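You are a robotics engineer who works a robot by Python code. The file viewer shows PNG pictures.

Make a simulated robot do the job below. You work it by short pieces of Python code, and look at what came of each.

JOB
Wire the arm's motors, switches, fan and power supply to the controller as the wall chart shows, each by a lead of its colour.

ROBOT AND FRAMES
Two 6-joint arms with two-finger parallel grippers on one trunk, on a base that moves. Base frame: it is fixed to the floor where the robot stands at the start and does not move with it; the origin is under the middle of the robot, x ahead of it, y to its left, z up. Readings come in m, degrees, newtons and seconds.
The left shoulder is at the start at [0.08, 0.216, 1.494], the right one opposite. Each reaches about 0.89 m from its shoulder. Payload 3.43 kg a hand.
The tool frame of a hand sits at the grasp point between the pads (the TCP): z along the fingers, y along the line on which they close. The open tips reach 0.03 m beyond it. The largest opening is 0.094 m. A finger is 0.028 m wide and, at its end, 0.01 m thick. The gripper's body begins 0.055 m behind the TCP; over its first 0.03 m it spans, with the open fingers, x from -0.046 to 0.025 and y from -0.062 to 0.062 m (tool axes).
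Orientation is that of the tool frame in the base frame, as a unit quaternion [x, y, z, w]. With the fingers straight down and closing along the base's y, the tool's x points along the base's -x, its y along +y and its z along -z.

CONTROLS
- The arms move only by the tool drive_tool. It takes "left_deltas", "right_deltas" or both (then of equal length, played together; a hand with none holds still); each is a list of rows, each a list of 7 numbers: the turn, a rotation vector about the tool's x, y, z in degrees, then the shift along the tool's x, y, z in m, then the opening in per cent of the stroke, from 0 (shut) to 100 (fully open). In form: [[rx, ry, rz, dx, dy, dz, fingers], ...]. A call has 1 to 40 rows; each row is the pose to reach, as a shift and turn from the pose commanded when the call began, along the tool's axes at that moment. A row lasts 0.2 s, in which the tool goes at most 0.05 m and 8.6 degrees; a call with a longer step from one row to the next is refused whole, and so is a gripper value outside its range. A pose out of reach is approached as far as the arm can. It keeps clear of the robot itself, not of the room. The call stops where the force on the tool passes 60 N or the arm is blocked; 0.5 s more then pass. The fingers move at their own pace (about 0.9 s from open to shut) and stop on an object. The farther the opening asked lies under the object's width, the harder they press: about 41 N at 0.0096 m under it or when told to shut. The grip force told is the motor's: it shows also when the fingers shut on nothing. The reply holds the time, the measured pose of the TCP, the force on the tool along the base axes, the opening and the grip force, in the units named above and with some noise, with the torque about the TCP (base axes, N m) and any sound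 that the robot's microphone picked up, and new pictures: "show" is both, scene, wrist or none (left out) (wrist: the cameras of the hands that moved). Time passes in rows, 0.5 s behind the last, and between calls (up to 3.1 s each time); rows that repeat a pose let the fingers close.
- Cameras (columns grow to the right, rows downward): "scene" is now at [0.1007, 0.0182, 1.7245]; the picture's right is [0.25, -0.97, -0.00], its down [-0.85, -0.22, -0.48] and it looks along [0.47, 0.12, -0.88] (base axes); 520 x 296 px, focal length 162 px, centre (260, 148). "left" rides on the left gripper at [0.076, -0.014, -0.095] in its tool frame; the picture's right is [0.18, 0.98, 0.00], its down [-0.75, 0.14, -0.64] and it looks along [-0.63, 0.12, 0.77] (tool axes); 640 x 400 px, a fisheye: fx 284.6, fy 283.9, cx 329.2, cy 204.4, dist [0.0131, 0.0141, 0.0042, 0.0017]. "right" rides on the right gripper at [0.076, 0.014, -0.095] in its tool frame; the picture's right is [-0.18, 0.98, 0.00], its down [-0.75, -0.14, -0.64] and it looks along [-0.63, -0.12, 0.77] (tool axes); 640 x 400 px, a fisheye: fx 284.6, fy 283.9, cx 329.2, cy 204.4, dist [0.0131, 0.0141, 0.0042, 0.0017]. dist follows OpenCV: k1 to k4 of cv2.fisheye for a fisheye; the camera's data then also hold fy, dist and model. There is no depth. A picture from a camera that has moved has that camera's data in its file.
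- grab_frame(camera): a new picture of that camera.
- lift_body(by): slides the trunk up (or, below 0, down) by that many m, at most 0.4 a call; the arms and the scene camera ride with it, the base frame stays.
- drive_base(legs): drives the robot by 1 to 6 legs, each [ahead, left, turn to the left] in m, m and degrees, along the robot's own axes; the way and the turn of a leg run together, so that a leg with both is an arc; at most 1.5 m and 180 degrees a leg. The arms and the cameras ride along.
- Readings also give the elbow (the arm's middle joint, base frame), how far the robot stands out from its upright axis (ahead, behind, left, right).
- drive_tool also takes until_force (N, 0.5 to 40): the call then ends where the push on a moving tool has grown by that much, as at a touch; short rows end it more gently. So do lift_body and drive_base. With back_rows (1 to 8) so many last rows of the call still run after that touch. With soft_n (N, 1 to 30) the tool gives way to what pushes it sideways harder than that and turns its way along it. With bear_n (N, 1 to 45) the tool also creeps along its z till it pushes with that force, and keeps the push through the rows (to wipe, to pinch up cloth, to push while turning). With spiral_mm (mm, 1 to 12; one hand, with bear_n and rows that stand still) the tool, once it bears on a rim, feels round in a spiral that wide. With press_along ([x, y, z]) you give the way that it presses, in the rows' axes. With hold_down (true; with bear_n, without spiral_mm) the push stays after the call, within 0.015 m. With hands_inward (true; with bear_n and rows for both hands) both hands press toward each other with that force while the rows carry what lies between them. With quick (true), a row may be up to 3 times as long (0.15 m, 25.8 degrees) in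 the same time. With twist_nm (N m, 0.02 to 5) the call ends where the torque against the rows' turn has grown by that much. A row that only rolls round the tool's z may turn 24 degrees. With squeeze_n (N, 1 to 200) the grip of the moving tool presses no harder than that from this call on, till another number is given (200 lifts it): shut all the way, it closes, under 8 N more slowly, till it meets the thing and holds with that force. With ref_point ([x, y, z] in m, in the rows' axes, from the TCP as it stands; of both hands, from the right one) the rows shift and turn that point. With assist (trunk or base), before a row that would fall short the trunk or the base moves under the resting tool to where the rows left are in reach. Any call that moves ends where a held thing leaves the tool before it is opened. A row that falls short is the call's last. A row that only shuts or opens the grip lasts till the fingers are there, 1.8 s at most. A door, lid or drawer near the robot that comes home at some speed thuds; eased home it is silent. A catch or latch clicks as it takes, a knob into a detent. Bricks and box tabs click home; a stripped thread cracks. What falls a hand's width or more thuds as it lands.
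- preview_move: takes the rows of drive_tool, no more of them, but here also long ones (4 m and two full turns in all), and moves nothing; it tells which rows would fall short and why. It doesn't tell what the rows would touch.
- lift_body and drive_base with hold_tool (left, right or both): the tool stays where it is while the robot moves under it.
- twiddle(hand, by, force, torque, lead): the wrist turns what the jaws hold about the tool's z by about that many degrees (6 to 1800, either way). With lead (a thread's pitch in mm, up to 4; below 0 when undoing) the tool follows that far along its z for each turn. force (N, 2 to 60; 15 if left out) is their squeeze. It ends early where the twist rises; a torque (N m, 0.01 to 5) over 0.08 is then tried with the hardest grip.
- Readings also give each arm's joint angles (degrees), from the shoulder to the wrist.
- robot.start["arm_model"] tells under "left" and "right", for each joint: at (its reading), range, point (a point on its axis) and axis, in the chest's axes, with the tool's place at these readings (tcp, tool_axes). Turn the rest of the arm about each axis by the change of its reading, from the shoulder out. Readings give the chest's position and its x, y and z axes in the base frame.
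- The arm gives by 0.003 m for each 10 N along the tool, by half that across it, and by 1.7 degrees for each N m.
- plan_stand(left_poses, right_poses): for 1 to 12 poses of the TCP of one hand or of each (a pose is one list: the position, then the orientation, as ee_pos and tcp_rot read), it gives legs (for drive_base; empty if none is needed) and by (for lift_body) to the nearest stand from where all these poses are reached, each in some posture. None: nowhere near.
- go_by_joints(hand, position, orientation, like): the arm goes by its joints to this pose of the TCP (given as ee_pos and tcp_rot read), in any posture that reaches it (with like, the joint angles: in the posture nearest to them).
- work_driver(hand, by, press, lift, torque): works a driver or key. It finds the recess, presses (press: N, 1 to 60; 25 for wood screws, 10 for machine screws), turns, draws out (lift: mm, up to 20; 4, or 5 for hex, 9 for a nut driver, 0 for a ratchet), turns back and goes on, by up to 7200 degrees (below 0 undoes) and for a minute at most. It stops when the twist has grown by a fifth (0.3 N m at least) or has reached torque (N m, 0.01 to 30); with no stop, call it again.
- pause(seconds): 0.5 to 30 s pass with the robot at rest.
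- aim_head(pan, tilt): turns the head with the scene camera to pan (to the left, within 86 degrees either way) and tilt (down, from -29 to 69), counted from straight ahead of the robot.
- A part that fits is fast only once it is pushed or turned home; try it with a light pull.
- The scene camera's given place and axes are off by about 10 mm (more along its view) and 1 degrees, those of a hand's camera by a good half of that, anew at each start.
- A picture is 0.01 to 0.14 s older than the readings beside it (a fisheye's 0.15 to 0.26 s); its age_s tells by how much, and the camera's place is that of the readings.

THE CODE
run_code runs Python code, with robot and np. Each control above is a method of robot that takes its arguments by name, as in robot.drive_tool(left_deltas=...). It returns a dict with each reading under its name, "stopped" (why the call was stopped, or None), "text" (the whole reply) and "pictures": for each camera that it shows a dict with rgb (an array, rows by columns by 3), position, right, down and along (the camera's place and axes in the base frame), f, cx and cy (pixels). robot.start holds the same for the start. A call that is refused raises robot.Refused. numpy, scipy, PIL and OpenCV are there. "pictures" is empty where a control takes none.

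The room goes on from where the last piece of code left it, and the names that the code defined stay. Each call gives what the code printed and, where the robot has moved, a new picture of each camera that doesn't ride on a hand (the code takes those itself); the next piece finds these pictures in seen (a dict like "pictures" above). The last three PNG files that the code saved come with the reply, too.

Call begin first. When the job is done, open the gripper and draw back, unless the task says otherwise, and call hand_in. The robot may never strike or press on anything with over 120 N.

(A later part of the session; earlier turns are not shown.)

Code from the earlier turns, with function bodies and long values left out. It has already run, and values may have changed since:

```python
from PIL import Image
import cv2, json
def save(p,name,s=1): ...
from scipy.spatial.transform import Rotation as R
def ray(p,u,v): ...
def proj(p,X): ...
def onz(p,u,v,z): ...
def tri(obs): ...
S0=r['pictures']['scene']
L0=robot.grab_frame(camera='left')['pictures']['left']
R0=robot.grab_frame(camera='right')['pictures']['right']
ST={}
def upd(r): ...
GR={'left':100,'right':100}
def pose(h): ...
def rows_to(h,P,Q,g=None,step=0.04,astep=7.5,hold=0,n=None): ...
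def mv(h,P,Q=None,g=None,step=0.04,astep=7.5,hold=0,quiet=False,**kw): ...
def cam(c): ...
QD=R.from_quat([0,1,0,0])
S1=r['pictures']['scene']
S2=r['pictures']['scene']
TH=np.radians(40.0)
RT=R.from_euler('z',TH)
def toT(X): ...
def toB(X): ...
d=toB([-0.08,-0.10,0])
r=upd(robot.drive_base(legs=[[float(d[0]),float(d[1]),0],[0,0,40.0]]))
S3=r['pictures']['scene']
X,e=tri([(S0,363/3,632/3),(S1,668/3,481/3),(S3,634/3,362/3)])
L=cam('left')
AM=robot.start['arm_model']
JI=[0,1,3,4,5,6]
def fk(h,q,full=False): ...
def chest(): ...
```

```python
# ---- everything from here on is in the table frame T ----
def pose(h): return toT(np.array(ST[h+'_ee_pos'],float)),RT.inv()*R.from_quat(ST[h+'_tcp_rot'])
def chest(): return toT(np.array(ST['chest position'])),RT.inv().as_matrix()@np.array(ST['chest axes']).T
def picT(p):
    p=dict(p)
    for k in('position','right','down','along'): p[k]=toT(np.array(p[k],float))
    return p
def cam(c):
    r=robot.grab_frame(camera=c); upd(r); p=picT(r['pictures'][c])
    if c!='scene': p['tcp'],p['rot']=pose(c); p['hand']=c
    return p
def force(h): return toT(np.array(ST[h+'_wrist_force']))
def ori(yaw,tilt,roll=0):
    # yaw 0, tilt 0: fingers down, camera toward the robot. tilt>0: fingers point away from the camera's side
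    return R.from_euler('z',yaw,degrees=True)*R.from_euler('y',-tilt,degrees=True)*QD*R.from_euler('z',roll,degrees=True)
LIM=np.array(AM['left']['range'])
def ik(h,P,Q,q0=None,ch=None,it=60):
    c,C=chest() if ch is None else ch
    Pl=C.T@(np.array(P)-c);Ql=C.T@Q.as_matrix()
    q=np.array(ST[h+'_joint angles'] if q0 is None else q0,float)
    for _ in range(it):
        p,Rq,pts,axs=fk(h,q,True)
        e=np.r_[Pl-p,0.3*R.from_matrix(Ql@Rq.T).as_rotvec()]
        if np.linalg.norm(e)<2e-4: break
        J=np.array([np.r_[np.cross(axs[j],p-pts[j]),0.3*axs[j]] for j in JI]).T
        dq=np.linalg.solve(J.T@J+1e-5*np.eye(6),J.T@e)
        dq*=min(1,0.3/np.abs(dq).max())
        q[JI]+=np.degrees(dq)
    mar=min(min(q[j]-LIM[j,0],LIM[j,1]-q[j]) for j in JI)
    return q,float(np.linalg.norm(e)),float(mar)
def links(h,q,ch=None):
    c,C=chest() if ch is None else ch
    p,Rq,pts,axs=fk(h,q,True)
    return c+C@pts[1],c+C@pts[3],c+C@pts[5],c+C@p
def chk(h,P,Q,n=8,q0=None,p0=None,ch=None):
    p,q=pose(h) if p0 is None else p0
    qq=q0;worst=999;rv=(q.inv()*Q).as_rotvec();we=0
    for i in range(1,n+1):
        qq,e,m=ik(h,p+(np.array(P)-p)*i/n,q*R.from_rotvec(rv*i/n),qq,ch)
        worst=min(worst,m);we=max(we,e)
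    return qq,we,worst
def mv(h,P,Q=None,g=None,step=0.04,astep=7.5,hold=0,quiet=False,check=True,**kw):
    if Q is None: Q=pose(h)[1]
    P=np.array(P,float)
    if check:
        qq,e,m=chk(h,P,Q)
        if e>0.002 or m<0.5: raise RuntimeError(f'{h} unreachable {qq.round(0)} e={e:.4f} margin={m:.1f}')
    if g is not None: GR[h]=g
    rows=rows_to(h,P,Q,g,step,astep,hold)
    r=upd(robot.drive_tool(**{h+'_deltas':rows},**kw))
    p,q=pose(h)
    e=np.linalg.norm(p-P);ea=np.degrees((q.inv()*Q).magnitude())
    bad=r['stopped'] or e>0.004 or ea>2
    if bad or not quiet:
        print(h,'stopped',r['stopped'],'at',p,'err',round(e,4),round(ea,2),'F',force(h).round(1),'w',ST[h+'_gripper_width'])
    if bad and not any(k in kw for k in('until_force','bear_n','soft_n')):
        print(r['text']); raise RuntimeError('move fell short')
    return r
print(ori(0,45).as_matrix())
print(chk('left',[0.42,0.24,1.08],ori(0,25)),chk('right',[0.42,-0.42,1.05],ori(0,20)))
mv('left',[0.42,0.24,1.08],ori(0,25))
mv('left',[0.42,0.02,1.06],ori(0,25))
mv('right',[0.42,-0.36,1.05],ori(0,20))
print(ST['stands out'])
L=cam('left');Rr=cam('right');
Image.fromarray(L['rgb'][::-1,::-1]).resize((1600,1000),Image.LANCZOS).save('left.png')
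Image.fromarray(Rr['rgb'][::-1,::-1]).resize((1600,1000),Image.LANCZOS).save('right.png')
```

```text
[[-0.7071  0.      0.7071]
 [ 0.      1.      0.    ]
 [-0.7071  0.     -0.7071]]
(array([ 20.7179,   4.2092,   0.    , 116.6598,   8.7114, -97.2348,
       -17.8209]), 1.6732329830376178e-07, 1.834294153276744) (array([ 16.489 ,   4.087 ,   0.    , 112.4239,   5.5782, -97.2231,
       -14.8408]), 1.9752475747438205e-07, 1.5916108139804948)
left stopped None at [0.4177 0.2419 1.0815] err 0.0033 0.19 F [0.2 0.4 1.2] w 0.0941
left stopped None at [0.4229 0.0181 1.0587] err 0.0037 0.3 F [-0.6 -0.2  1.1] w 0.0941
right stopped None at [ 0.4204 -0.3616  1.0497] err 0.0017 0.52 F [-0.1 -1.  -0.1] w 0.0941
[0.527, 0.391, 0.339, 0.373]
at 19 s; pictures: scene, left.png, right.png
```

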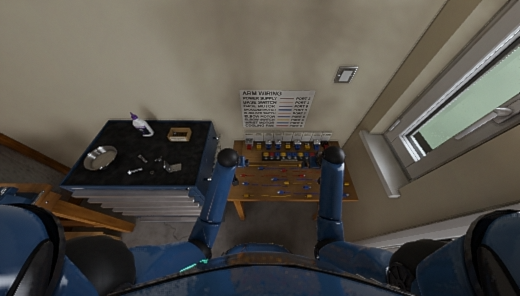

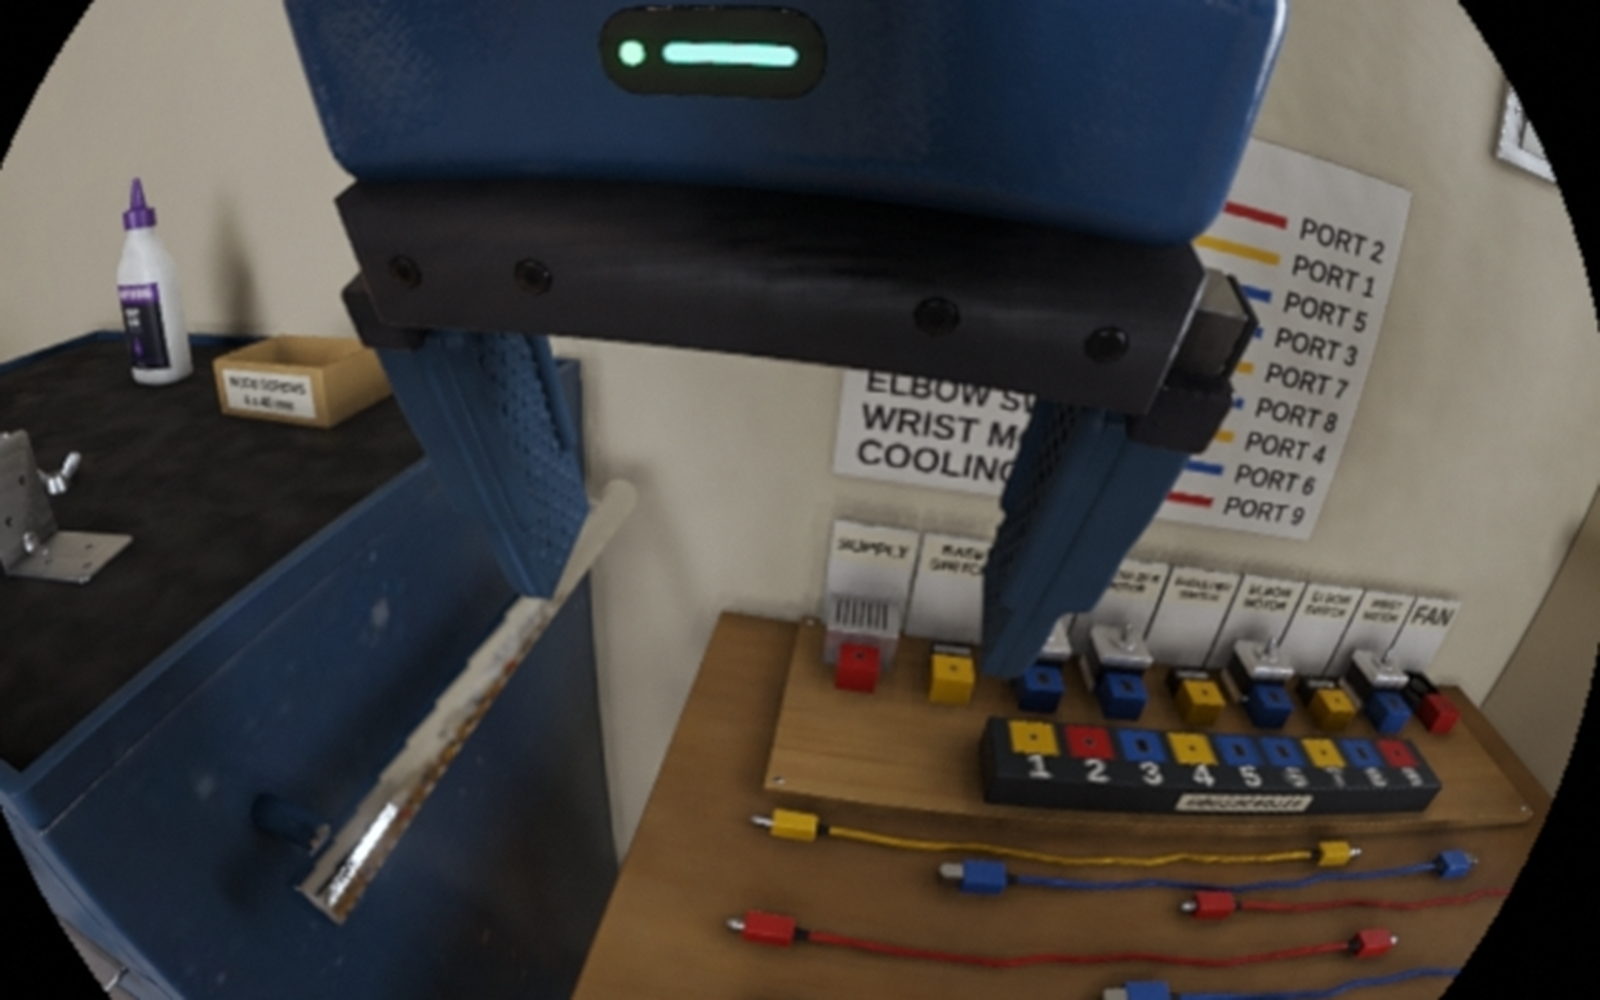

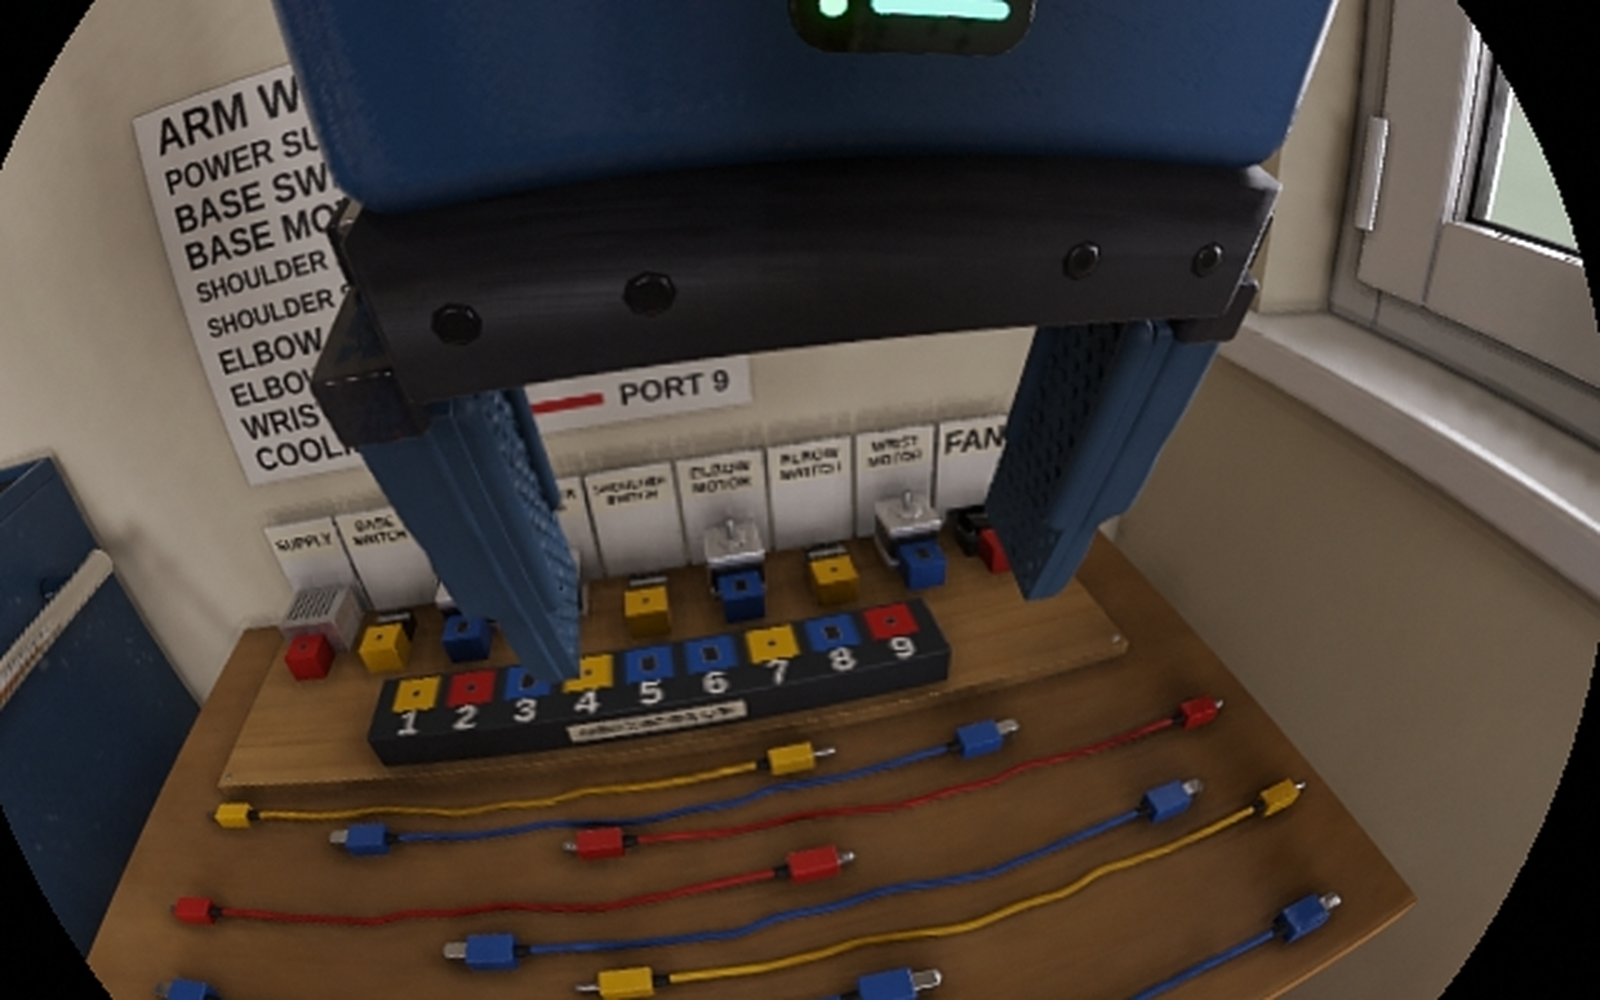

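```python
r=upd(robot.drive_base(legs=[[0.04,-0.15,0]]))
print(r['stopped'],toT(ST['robot x, y, heading'][:2]+[0]),ST['robot x, y, heading'][2],pose('left')[0],pose('right')[0])
r=upd(robot.lift_body(by=-0.08));print(r['stopped'])
mv('left',[0.60,-0.12,0.93],ori(0,0))
mv('right',[0.60,-0.44,0.93],ori(0,0))
V={}
def show(p,name,s=2.5,flip=True):
    a=p['rgb'][::-1,::-1] if flip else p['rgb']
    Image.fromarray(a).resize((int(a.shape[1]*s),int(a.shape[0]*s)),Image.LANCZOS).save(name)
robot.pause(seconds=0.5)
V['L1']=cam('left');V['R1']=cam('right');show(V['L1'],'left.png');show(V['R1'],'right.png')
```

```text
None [-0.0413 -0.2489  0.    ] 40.0 [ 0.4612 -0.1348  1.0578] [ 0.4617 -0.5139  1.0505]
None
left stopped None at [ 0.6001 -0.12    0.9296] err 0.0004 0.2 F [-0.3 -0.3 -0.4] w 0.0941
right stopped None at [ 0.5997 -0.4407  0.9271] err 0.003 0.26 F [-0.4  0.2  0.7] w 0.0941
at 27 s; pictures: scene, left.png, right.png
```

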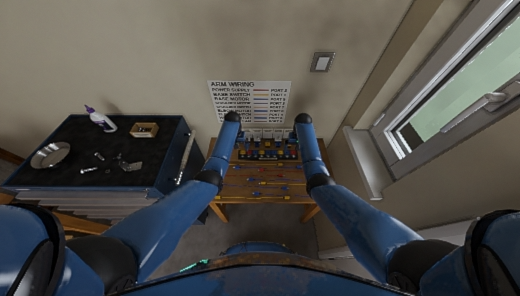

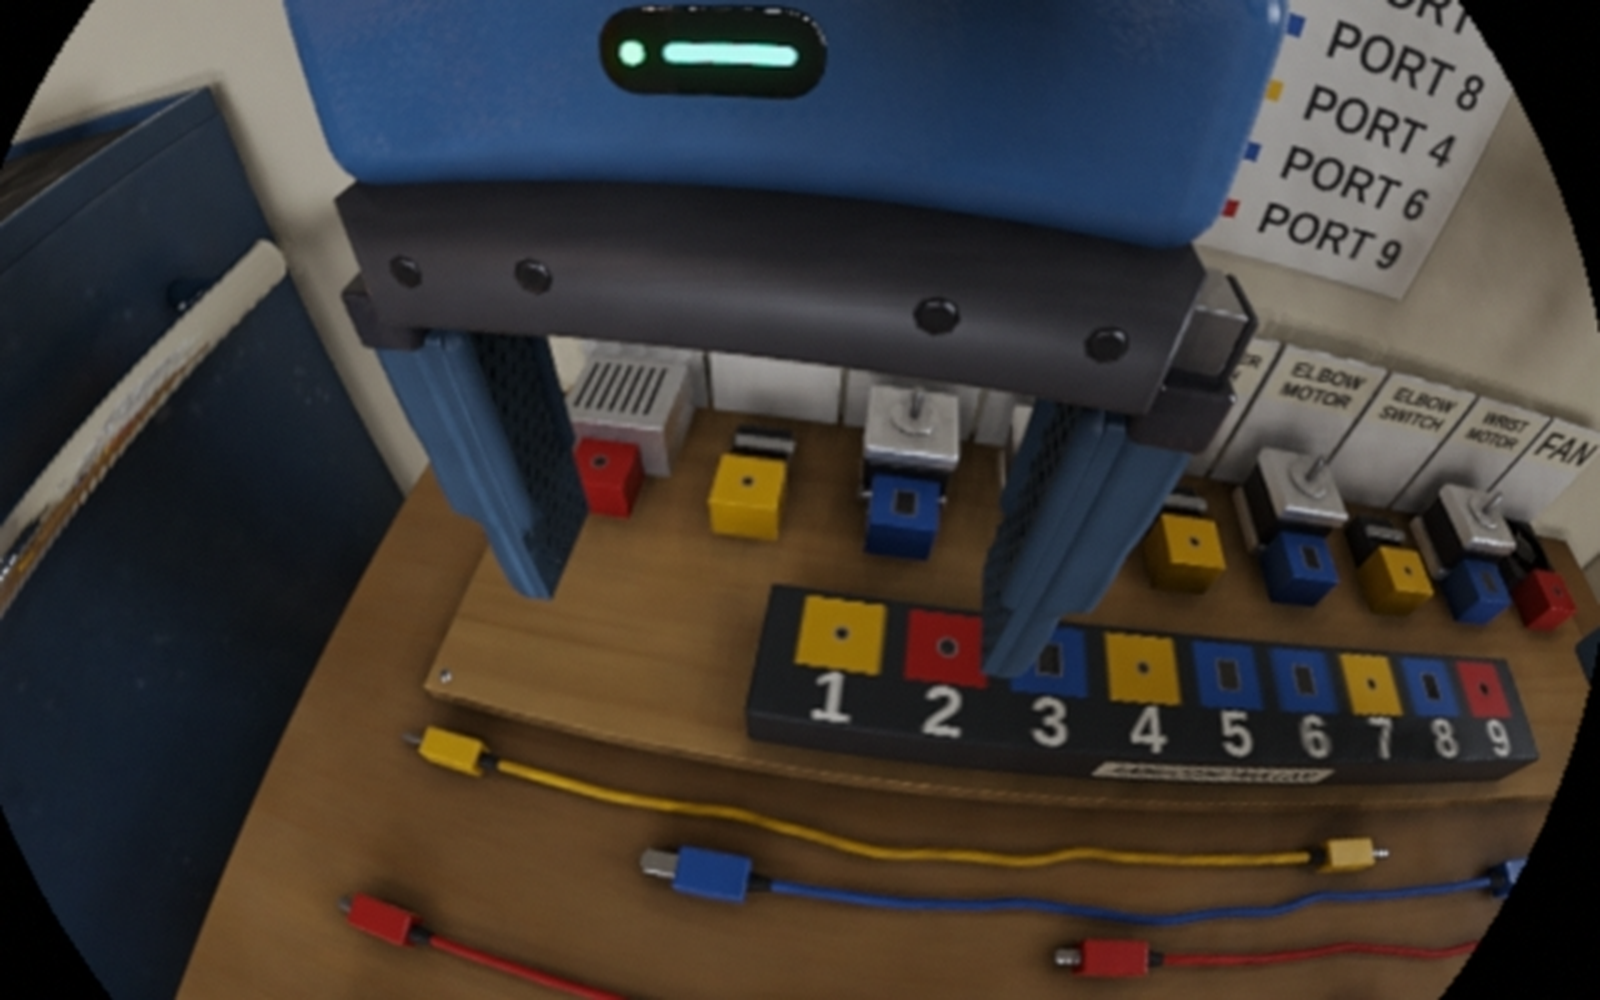

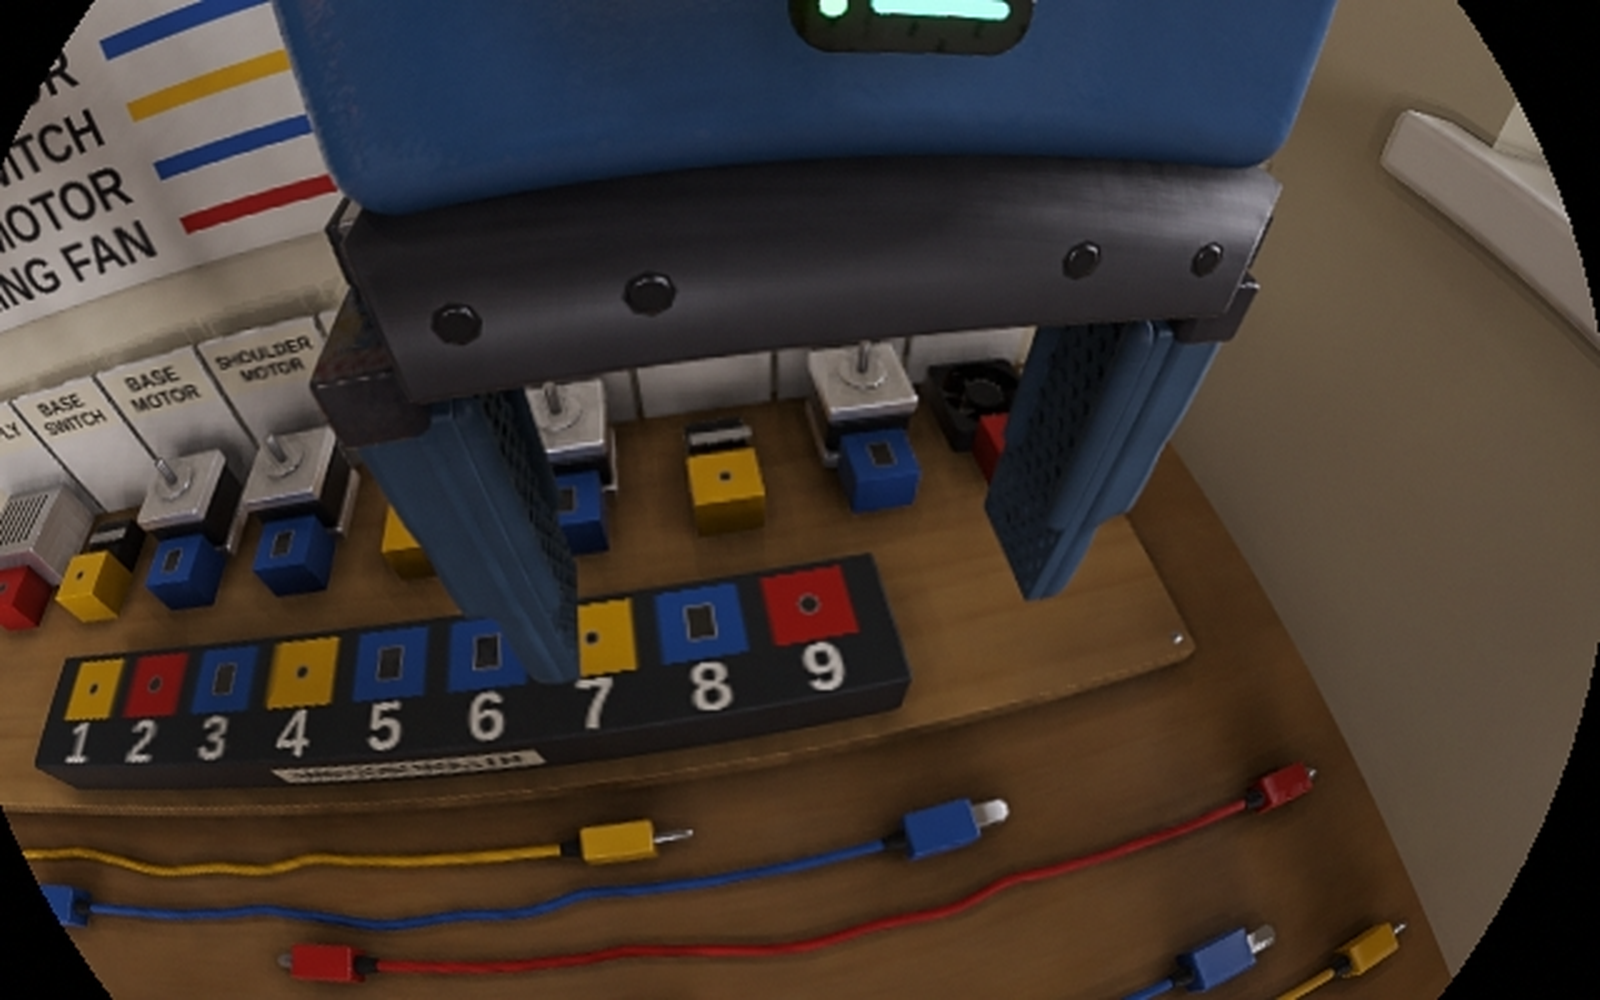

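```python
def fl(x,y,s=2.5): return 640-x/s-0.5,400-y/s-0.5
ob={'P1':((842,633),(94,689)),'P2':((947,647),(155,684)),'P4':((1143,667),(302,672)),'P7':((1371,684),(592,638)),'P9':((1484,690),(809,604)),
'D2':((747,481),(80,576)),'D3':((905,502),(172,562)),'D7':((1408,570),(725,476)),'D8':((1488,582),(881,454)),
'shaft3':((917,390),(160,462))}
for k,(a,b) in ob.items():
    print(k,tri([(V['L1'],*fl(*a)),(V['R1'],*fl(*b))]))
print(ST['left_joint angles'],ST['right_joint angles'])
for h,P,Q in [('left',[0.62,-0.2,0.90],ori(-90,-20)),('left',[0.62,-0.2,0.90],ori(90,-20)),('left',[0.62,-0.2,0.90],ori(-90,20)),('right',[0.62,-0.4,0.90],ori(90,-20)),('right',[0.62,-0.4,0.90],ori(-90,-20)),('right',[0.62,-0.4,0.90],ori(90,20))]:
    print(h,chk(h,P,Q))
```

```text
P1 (array([ 0.6511, -0.1364,  0.7937]), [0.0006, 0.0006])
P2 (array([ 0.6524, -0.1759,  0.7924]), [0.0003, 0.0003])
P4 (array([ 0.6545, -0.2568,  0.7901]), [0.0004, 0.0004])
P7 (array([ 0.6578, -0.3808,  0.786 ]), [0.0, 0.0])
P9 (array([ 0.6595, -0.4651,  0.7839]), [0.0003, 0.0003])
D2 (array([ 0.722, -0.086,  0.789]), [0.0002, 0.0002])
D3 (array([ 0.7241, -0.1555,  0.787 ]), [0.0001, 0.0001])
D7 (array([ 0.7335, -0.4425,  0.7796]), [0.0009, 0.0009])
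D8 (array([ 0.7359, -0.5167,  0.7769]), [0.0012, 0.0012])
shaft3 (array([ 0.7629, -0.1544,  0.819 ]), [0.0009, 0.0009])
[-8.7, 36.8, 0.0, 58.0, -0.1, -94.7, 8.4] [-2.7, 35.1, 0.0, 60.5, -0.3, -95.5, 2.7]
left (array([-22.0629,  54.0936,   0.    ,  18.5603, -18.0695, -80.8354,
       -63.8916]), 0.023701654715977273, 16.560250849354983)
left (array([ -9.3196,  44.9697,   0.    ,  34.9236,  20.2477, -77.3492,
        95.2163]), 6.1801081217308595e-06, 21.766727527856858)
left (array([ -9.3061,  44.9527,   0.    ,  34.9522,  20.2465, -77.3648,
       -84.7932]), 6.546787355420208e-05, 23.011499135619772)
right (array([-13.1864,  48.5568,   0.    ,  27.928 , -19.6585, -81.7532,
       -73.0063]), 4.915487502858462e-06, 20.551334564927743)
right (array([  0.4012,  42.0948,   0.    ,  40.3925,  20.1525, -83.0545,
        87.0977]), 5.904031265855996e-06, 20.611132538508045)
right (array([  0.417 ,  42.1001,   0.    ,  40.374 ,  20.1524, -83.0478,
       -92.9229]), 3.194724658161259e-05, 22.019923924034714)
at 27 s; pictures: none, as the robot has not moved
```

```python
PARK={'left':([0.40,0.02,0.96],ori(0,15)),'right':([0.40,-0.53,0.96],ori(0,15))}
mv('left',[0.50,-0.03,1.0],ori(0,10));mv('right',[0.50,-0.50,1.0],ori(0,10))
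r=upd(robot.lift_body(by=-0.06));print(r['stopped'])
mv('right',*PARK['right'])
def snap(h,wait=0.6):
    upd(robot.pause(seconds=wait)); 
    ps=[pose(h)];p=cam(h);ps.append(pose(h))
    return p
CAL=[]
def tour(h,lst):
    for P,Q in lst:
        try: mv(h,P,Q,quiet=True)
        except RuntimeError as e:
            print(e)
            if 'unreach' in str(e): continue
            raise
        CAL.append(snap(h))
tour('left',[([0.60,-0.10,0.89],ori(0,0)),([0.62,-0.22,0.88],ori(0,0)),([0.55,-0.25,0.87],ori(0,30)),([0.62,-0.15,0.90],ori(-45,0)),([0.65,-0.12,0.89],ori(-90,-10)),([0.65,-0.12,0.88],ori(-90,25)),([0.65,-0.2,0.90],ori(-90,-35)),([0.60,-0.2,0.92],ori(-20,-10)),([0.62,-0.25,0.90],ori(45,0)),([0.65,-0.27,0.89],ori(90,-10)),([0.65,-0.15,0.89],ori(90,-40)),([0.58,-0.12,0.91],ori(20,10))])
mv('left',*PARK['left'])
print(len(CAL))
def sheet(ps,name,cols=3,s=0.8):
    ims=[cv2.resize(p['rgb'][::-1,::-1],None,fx=s,fy=s,interpolation=cv2.INTER_AREA) for p in ps]
    while len(ims)%cols: ims.append(ims[0]*0)
    Image.fromarray(np.vstack([np.hstack(ims[i:i+cols]) for i in range(0,len(ims),cols)])).save(name)
sheet(CAL,'sheet.png')
```

```text
left stopped None at [ 0.4997 -0.0316  1.0002] err 0.0016 0.17 F [ 0.2  1.2 -0.5] w 0.0941
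right stopped None at [ 0.4981 -0.5023  0.9998] err 0.003 0.23 F [-0.1 -0.2  0.8] w 0.0941
None
right stopped None at [ 0.3988 -0.5303  0.9582] err 0.0022 0.43 F [0.3 0.3 0.6] w 0.0941
left unreachable [-25.  54.   0.  28. -30. -96. -65.] e=0.0467 margin=18.5
left unreachable [-18.  63.   0.  11.  10. -71. 105.] e=0.0163 margin=2.1
left stopped None at [0.3994 0.0192 0.9595] err 0.0012 0.35 F [-0.3 -0.2 -0.4] w 0.0941
10
at 59 s; pictures: scene, sheet.png
```

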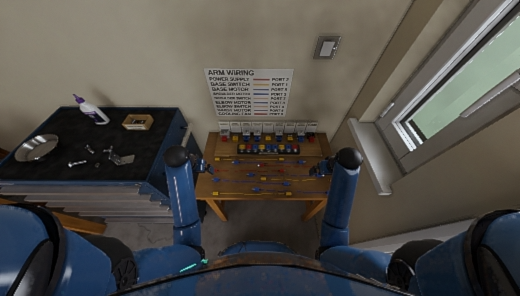

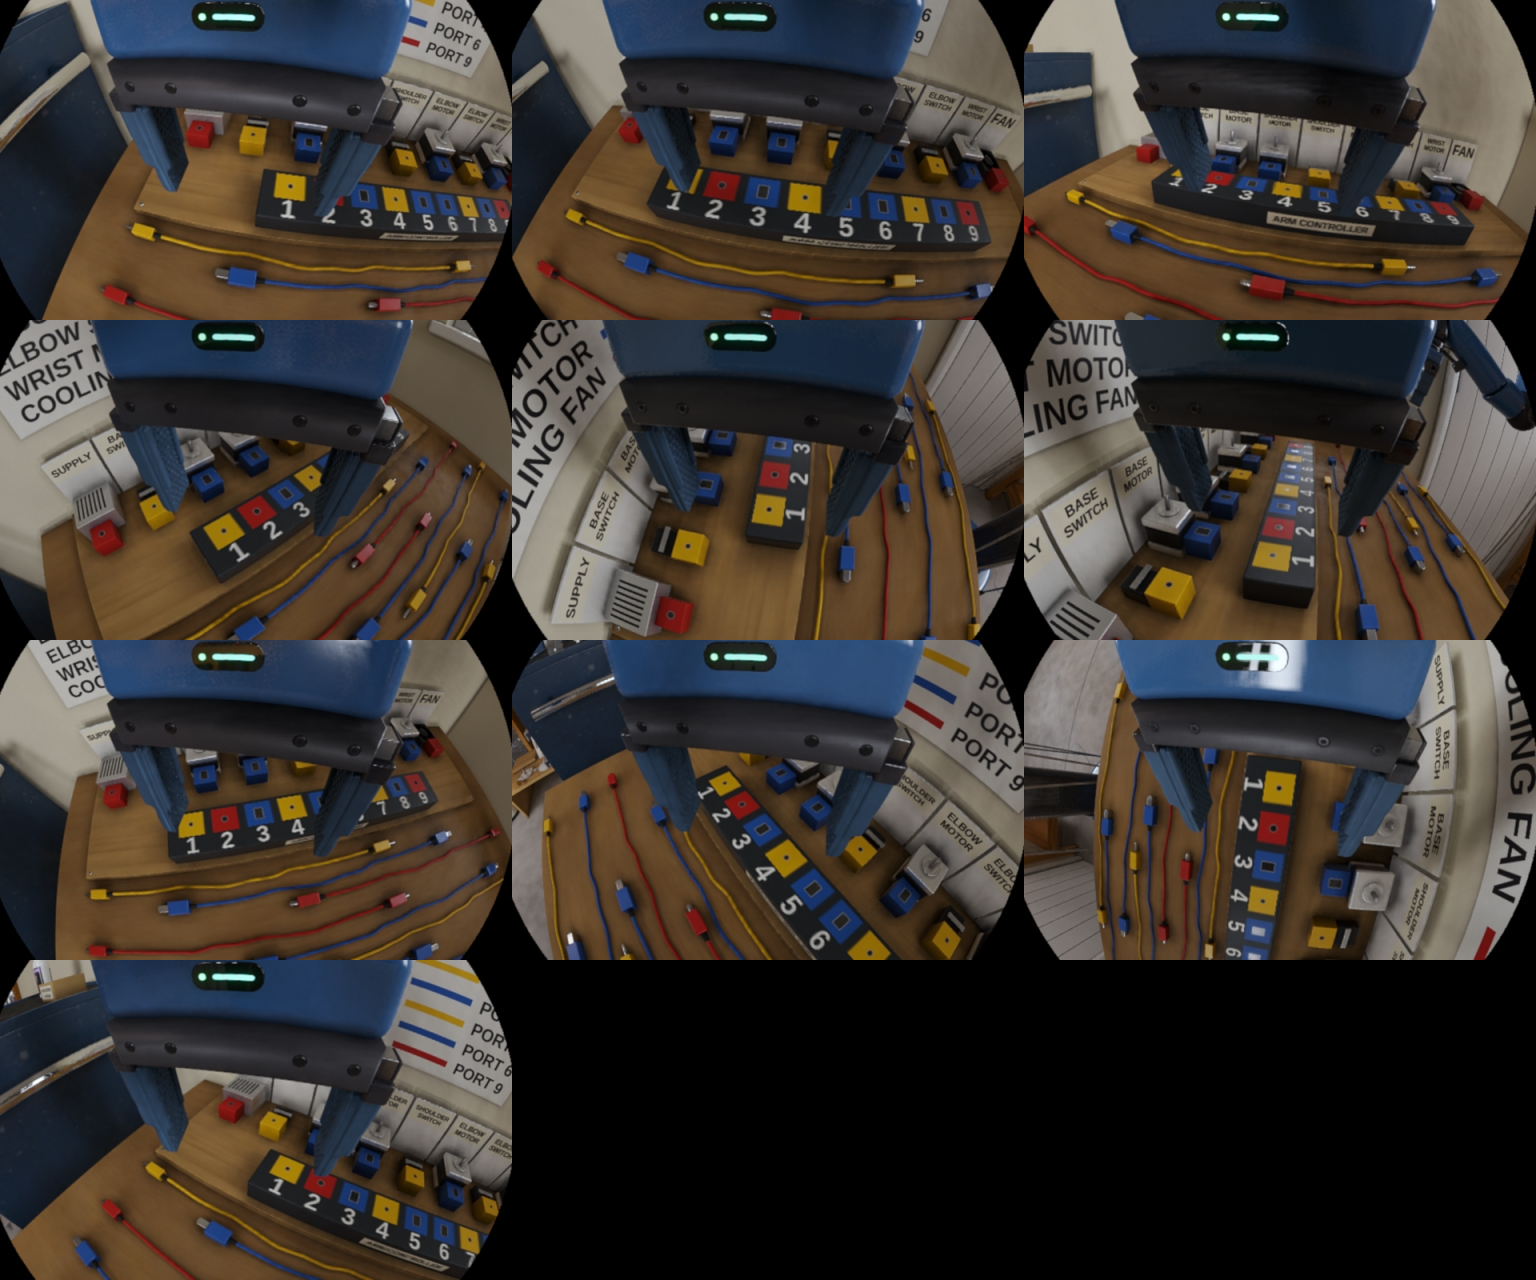

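```python
tour('right',[([0.60,-0.48,0.89],ori(0,0)),([0.62,-0.36,0.88],ori(0,0)),([0.55,-0.33,0.87],ori(0,30)),([0.62,-0.43,0.90],ori(45,0)),([0.65,-0.46,0.89],ori(90,-10)),([0.65,-0.42,0.88],ori(90,25)),([0.63,-0.42,0.90],ori(90,-25)),([0.60,-0.38,0.92],ori(20,-10)),([0.62,-0.33,0.90],ori(-45,0)),([0.65,-0.32,0.89],ori(-90,-10)),([0.63,-0.40,0.89],ori(-90,-25)),([0.58,-0.46,0.91],ori(-20,10))])
mv('right',*PARK['right'])
print(len(CAL))
sheet(CAL[10:],'sheet.png')
```

```text
right stopped None at [ 0.6194 -0.3634  0.8831] err 0.0046 0.17 F [-0.3 -0.5 -0.2] w 0.0941
clock: 63.7
left_ee_pos: [0.2943, 0.2722, 0.9598]
left_tcp_rot: [-0.34, 0.931, 0.047, 0.122]
left_wrist_force: [-0.5, 0.2, 0.2]
left_torque: [0.0, -0.01, 0.03]
left_gripper_width: 0.0941
left_gripper_force: 0.1
left_joint angles: [9.9, 0.4, 0.0, 127.7, 2.5, -113.2, -8.5]
left_elbow: [0.0788, 0.0297, 0.9917]
right_ee_pos: [0.7081, 0.1198, 0.8831]
right_tcp_rot: [-0.341, 0.94, 0.0, -0.001]
right_wrist_force: [0.1, -0.6, -0.2]
right_torque: [0.02, 0.0, -0.01]
right_gripper_width: 0.0941
right_gripper_force: 0.1
right_joint angles: [-10.1, 42.1, 0.0, 50.9, 0.1, -93.0, 10.2]
right_elbow: [0.5053, -0.1225, 1.1098]
right joints allow a turn about the tool's z of: [160.0, -180.0]
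trunk travel left (down, up): [-0.685, 0.155]
robot x, y, heading: [0.1281, -0.217, 40.1]
stands out: [0.706, 0.393, 0.338, 0.374]
chest position: [0.1306, -0.2172, 1.3525]
chest axes: [[0.7653, 0.6436, -0.0003], [-0.6436, 0.7653, -0.0003], [0.0, 0.0004, 1.0]]
head pan, tilt: [0.0, 54.9]
move fell short
Traceback (most recent call last):
  File "code11", line 2, in <module>
    tour('right',[([0.60,-0.48,0.89],ori(0,0)),([0.62,-0.36,0.88],ori(0,0)),([0.55,-0.33,0.87],ori(0,30)),([0.62,-0.43,0.90],ori(45,0)),([0.65,-0.46,0.89],ori(90,-10)),([0.65,-0.42,0.88],ori(90,25)),([0.63,-0.42,0.90],ori(90,-25)),([0.60,-0.38,0.92],ori(20,-10)),([0.62,-0.33,0.90],ori(-45,0)),([0.65,-0.32,0.89],ori(-90,-10)),([0.63,-0.40,0.89],ori(-90,-25)),([0.58,-0.46,0.91],ori(-20,10))])
    ~~~~^^^^^^^^^^^^^^^^^^^^^^^^^^^^^^^^^^^^^^^^^^^^^^^^^^^^^^^^^^^^^^^^^^^^^^^^^^^^^^^^^^^^^^^^^^^^^^^^^^^^^^^^^^^^^^^^^^^^^^^^^^^^^^^^^^^^^^^^^^^^^^^^^^^^^^^^^^^^^^^^^^^^^^^^^^^^^^^^^^^^^^^^^^^^^^^^^^^^^^^^^^^^^^^^^^^^^^^^^^^^^^^^^^^^^^^^^^^^^^^^^^^^^^^^^^^^^^^^^^^^^^^^^^^^^^^^^^^^^^^^^^^^^^^^^^^^^^^^^^^^^^^^^^^^^^^^^^^^^^^^^^^^^^^^^^^^^^^^^^^^^^^^^^^^^^^^^^^^^^^^^^^^^^^^^^^^^^^^^^^^^^^^^
  File "code10", line 13, in tour
    try: mv(h,P,Q,quiet=True)
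         ~~^^^^^^^^^^^^^^^^^^
  File "code7", line 58, in mv
    print(r['text']); raise RuntimeError('move fell short')
                      ^^^^^^^^^^^^^^^^^^^^^^^^^^^^^^^^^^^^^
RuntimeError: move fell short
at 64 s; pictures: scene
```

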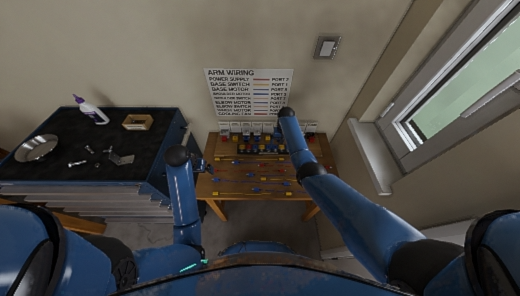

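```python
def mv(h,P,Q=None,g=None,step=0.04,astep=7.5,hold=0,quiet=False,check=True,tol=0.009,**kw):
    if Q is None: Q=pose(h)[1]
    P=np.array(P,float)
    if check:
        qq,e,m=chk(h,P,Q)
        if e>0.002 or m<0.5: raise RuntimeError(f'{h} unreachable {qq.round(0)} e={e:.4f} margin={m:.1f}')
    if g is not None: GR[h]=g
    rows=rows_to(h,P,Q,g,step,astep,hold)
    r=upd(robot.drive_tool(**{h+'_deltas':rows},**kw))
    p,q=pose(h)
    e=np.linalg.norm(p-P);ea=np.degrees((q.inv()*Q).magnitude())
    bad=r['stopped'] or e>tol or ea>2.5
    if bad or not quiet:
        print(h,'stopped',r['stopped'],'at',p,'err',round(e,4),round(ea,2),'F',force(h).round(1),'w',ST[h+'_gripper_width'])
    for ln in r['text'].split('\n'):
        if any(w in ln.lower() for w in('sound','heard','click','thud','microphone')): print('   ',ln)
    if bad and not any(k in kw for k in('until_force','bear_n','soft_n')):
        print(r['text']); raise RuntimeError('move fell short')
    return r
CAL.append(snap('right'))
tour('right',[([0.55,-0.33,0.87],ori(0,30)),([0.62,-0.43,0.90],ori(45,0)),([0.65,-0.46,0.89],ori(90,-10)),([0.65,-0.42,0.88],ori(90,25)),([0.63,-0.42,0.90],ori(90,-25)),([0.60,-0.38,0.92],ori(20,-10)),([0.62,-0.33,0.90],ori(-45,0)),([0.65,-0.32,0.89],ori(-90,-10)),([0.63,-0.40,0.89],ori(-90,-25)),([0.58,-0.46,0.91],ori(-20,10))])
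mv('right',*PARK['right'])
print(len(CAL))
sheet(CAL[10:],'sheet.png')
# noise of the pose readings
ps=[];
for i in range(8):
    upd(robot.grab_frame(camera='scene'));upd(robot.pause(seconds=0.5)); ps.append(np.r_[pose('right')[0],np.degrees((PARK['right'][1].inv()*pose('right')[1]).as_rotvec())])
print(np.array(ps))
```

```text
right stopped None at [ 0.3985 -0.5303  0.9582] err 0.0024 0.2 F [0.1 0.4 0.5] w 0.0941
22
[[ 0.3978 -0.5304  0.9585  0.1048 -0.1232 -0.138 ]
 [ 0.3978 -0.5299  0.9589  0.1048 -0.1232 -0.138 ]
 [ 0.3978 -0.5298  0.9589  0.1048 -0.1232 -0.138 ]
 [ 0.3978 -0.5298  0.9588  0.1048 -0.1232 -0.138 ]
 [ 0.3978 -0.5298  0.9588  0.1048 -0.1232 -0.138 ]
 [ 0.3978 -0.5298  0.9588  0.1048 -0.1232 -0.138 ]
 [ 0.3978 -0.5298  0.9588  0.1048 -0.1232 -0.138 ]
 [ 0.3978 -0.5298  0.9588  0.1048 -0.1232 -0.138 ]]
at 94 s; pictures: scene, sheet.png
```

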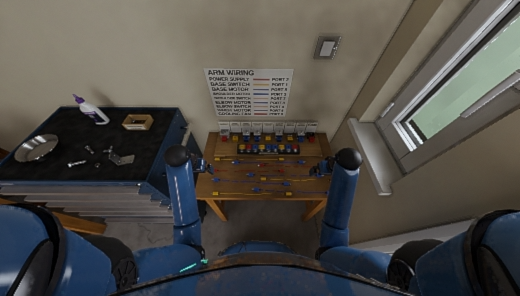

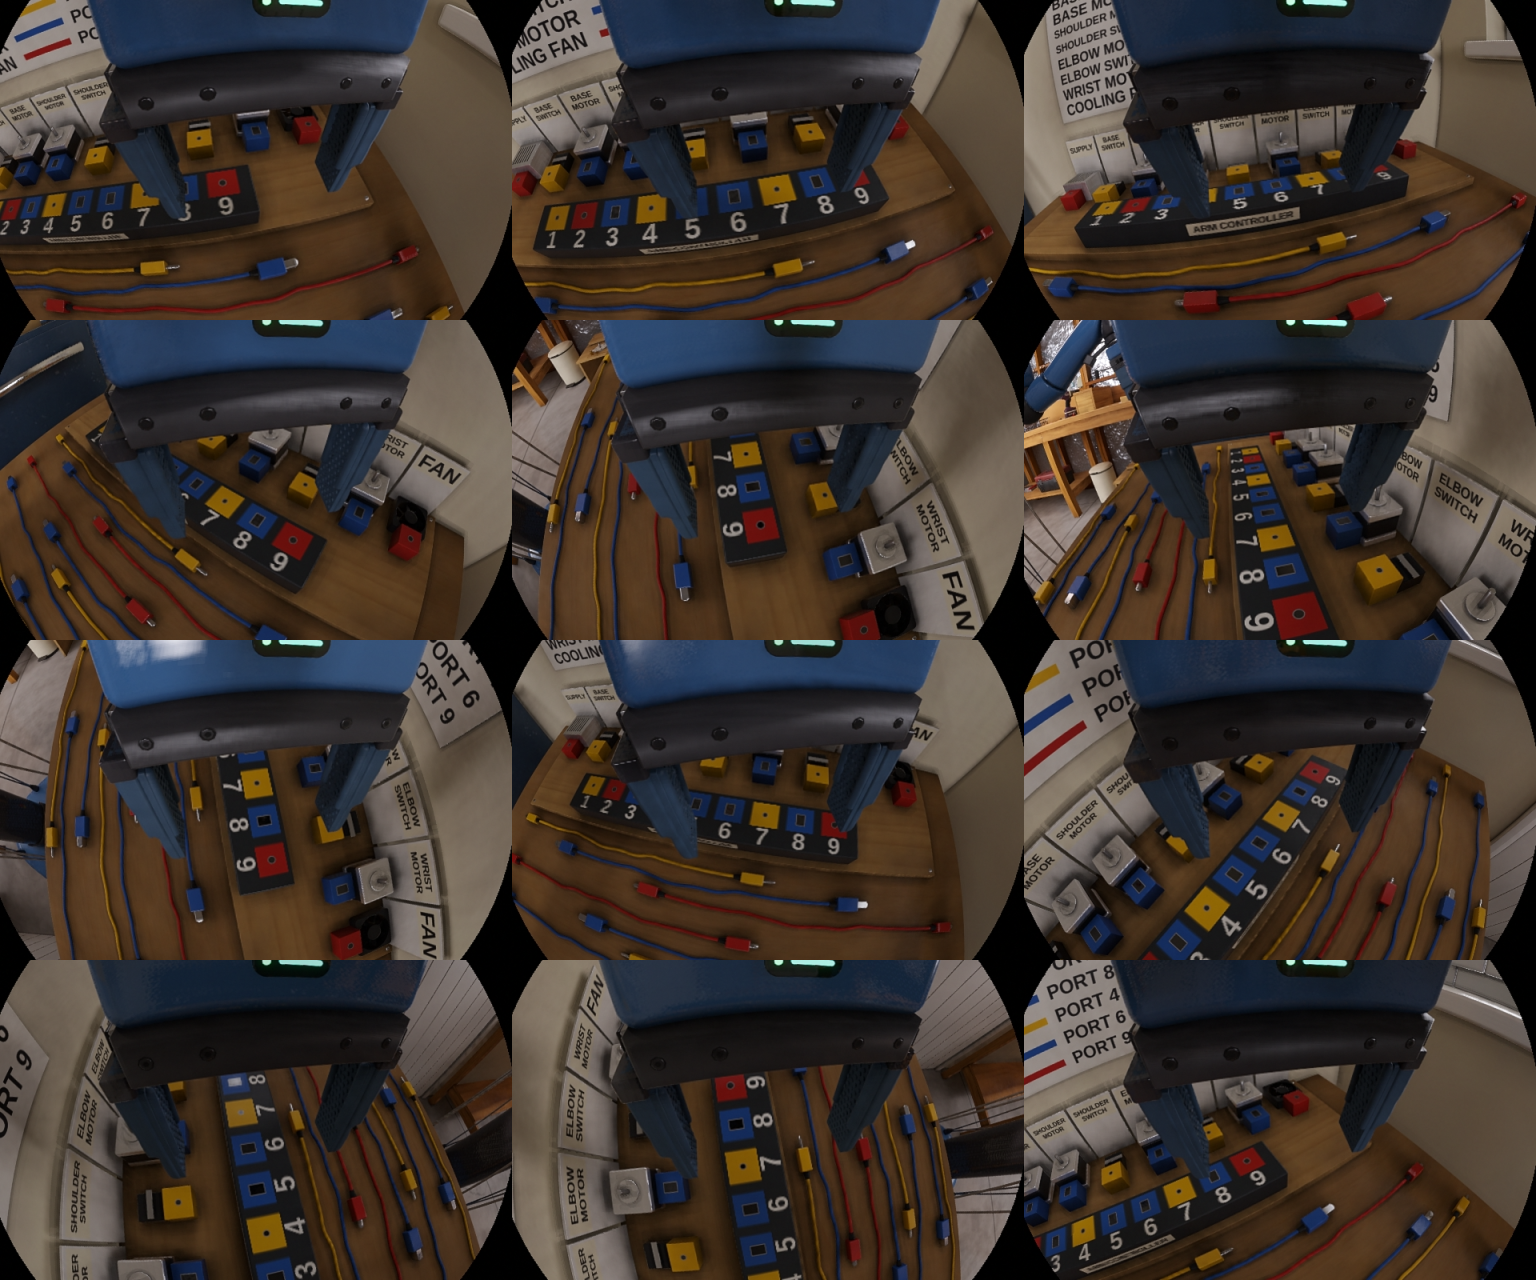

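```python
from scipy import ndimage as ndi
from scipy.optimize import least_squares
PC='YRBYBBYBR';DC='RYBBYBYBR'
H={}
for i in range(9):
    H['P%d'%(i+1)]=np.array([0.655,-0.136-0.041*i,0.788]);H['D%d'%(i+1)]=np.array([0.728,-0.014-0.0718*i,0.785])
COL={**{'P%d'%(i+1):PC[i] for i in range(9)},**{'D%d'%(i+1):DC[i] for i in range(9)}}
def cmask(rgb,c):
    hsv=cv2.cvtColor(rgb,cv2.COLOR_RGB2HSV).astype(int);h,s,v=hsv[...,0],hsv[...,1],hsv[...,2]
    if c=='Y': return (h>=19)&(h<=32)&(s>165)&(v>70)
    if c=='R': return ((h<=6)|(h>=170))&(s>140)&(v>50)
    if c=='B': return (h>=104)&(h<=122)&(s>130)&(v>45)
def holes(p,c,up=4):
    big=cv2.resize(p['rgb'],None,fx=up,fy=up,interpolation=cv2.INTER_CUBIC)
    m=cmask(big,c);m=ndi.binary_closing(m,iterations=1);f=ndi.binary_fill_holes(m)&~m
    lab,n=ndi.label(f);out=[]
    for i,sl in enumerate(ndi.find_objects(lab)):
        mm=lab[sl]==i+1;a=mm.sum()/up**2
        if a<(20 if c=='B' else 5) or a>700: continue
        cy,cx=ndi.center_of_mass(mm)
        out.append(((sl[1].start+cx+0.5)/up-0.5,(sl[0].start+cy+0.5)/up-0.5,a))
    return out
OB=[]
for i,p in enumerate(CAL):
    for c in 'YRB':
        hs=holes(p,c)
        for k in H:
            if COL[k]!=c: continue
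            uv=proj(p,H[k])[0];dist=np.linalg.norm(H[k]-p['position'])
            if not hs: continue
            d=[np.hypot(a-uv[0],b-uv[1]) for a,b,_ in hs];j=np.argmin(d)
            if d[j]<0.016/dist*285 and dist<0.33: OB.append((i,k,hs[j][0],hs[j][1]))
print(len(OB))
def cframe(p): return np.stack([p['right'],p['down'],p['along']],1)
def corr(p,x):
    # x: shift (tool frame) and turn (camera frame)
    q=dict(p);C=cframe(p);U,_,Vt=np.linalg.svd(C);C=U@Vt
    C=C@R.from_rotvec(x[3:6]).as_matrix()
    q['position']=p['position']+p['rot'].apply(x[:3]);q['right'],q['down'],q['along']=C.T
    return q
keys=list(H)
def res(x,obs):
    cs=[corr(p,x[:6] if p['hand']=='left' else x[6:12]) for p in CAL]
    Hh=x[12:].reshape(-1,3)
    return np.concatenate([proj(cs[i],Hh[keys.index(k)])[0]-[u,v] for i,k,u,v in obs])
x0=np.r_[np.zeros(12),np.concatenate([H[k] for k in keys])]
s=least_squares(res,x0,args=(OB,),loss='soft_l1',f_scale=0.5,x_scale=0.01)
e=np.linalg.norm(s.fun.reshape(-1,2),axis=1);print(np.percentile(e,[50,80,95,100]))
OB2=[o for o,ee in zip(OB,e) if ee<1.8]
s=least_squares(res,s.x,args=(OB2,),loss='soft_l1',f_scale=0.5,x_scale=0.01)
e=np.linalg.norm(s.fun.reshape(-1,2),axis=1);print(len(OB2),np.percentile(e,[50,80,95,100]))
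print(s.x[:3],np.degrees(s.x[3:6]),s.x[6:9],np.degrees(s.x[9:12]))
for k,X in sorted(zip(keys,s.x[12:].reshape(-1,3))): print(k,X,sum(o[1]==k for o in OB2))
```

```text
156
[ 0.7149  1.3374  1.6645 24.184 ]
152 [0.6378 1.3004 1.634  1.8311]
[ 0.0072 -0.0014 -0.0098] [-0.2764 -0.2185 -0.2958] [ 0.0011  0.0062 -0.0056] [ 0.3431 -0.3142  0.0754]
D1 [ 0.716  -0.019   0.7975] 3
D2 [ 0.717  -0.0885  0.7975] 2
D3 [ 0.7181 -0.1581  0.7973] 8
D4 [ 0.7188 -0.2282  0.7974] 9
D5 [ 0.7195 -0.2982  0.7967] 7
D6 [ 0.7204 -0.368   0.7963] 10
D7 [ 0.7222 -0.4381  0.7953] 7
D8 [ 0.7227 -0.5083  0.7945] 5
D9 [ 0.7239 -0.579   0.7936] 4
P1 [ 0.6459 -0.139   0.803 ] 8
P2 [ 0.6464 -0.1791  0.8029] 11
P3 [ 0.6468 -0.219   0.8027] 11
P4 [ 0.6475 -0.2586  0.8027] 12
P5 [ 0.6478 -0.2988  0.8025] 11
P6 [ 0.6481 -0.3386  0.8023] 14
P7 [ 0.6486 -0.3784  0.8022] 12
P8 [ 0.6487 -0.4184  0.8029] 9
P9 [ 0.649  -0.4586  0.8027] 9
at 94 s; pictures: none, as the robot has not moved
```

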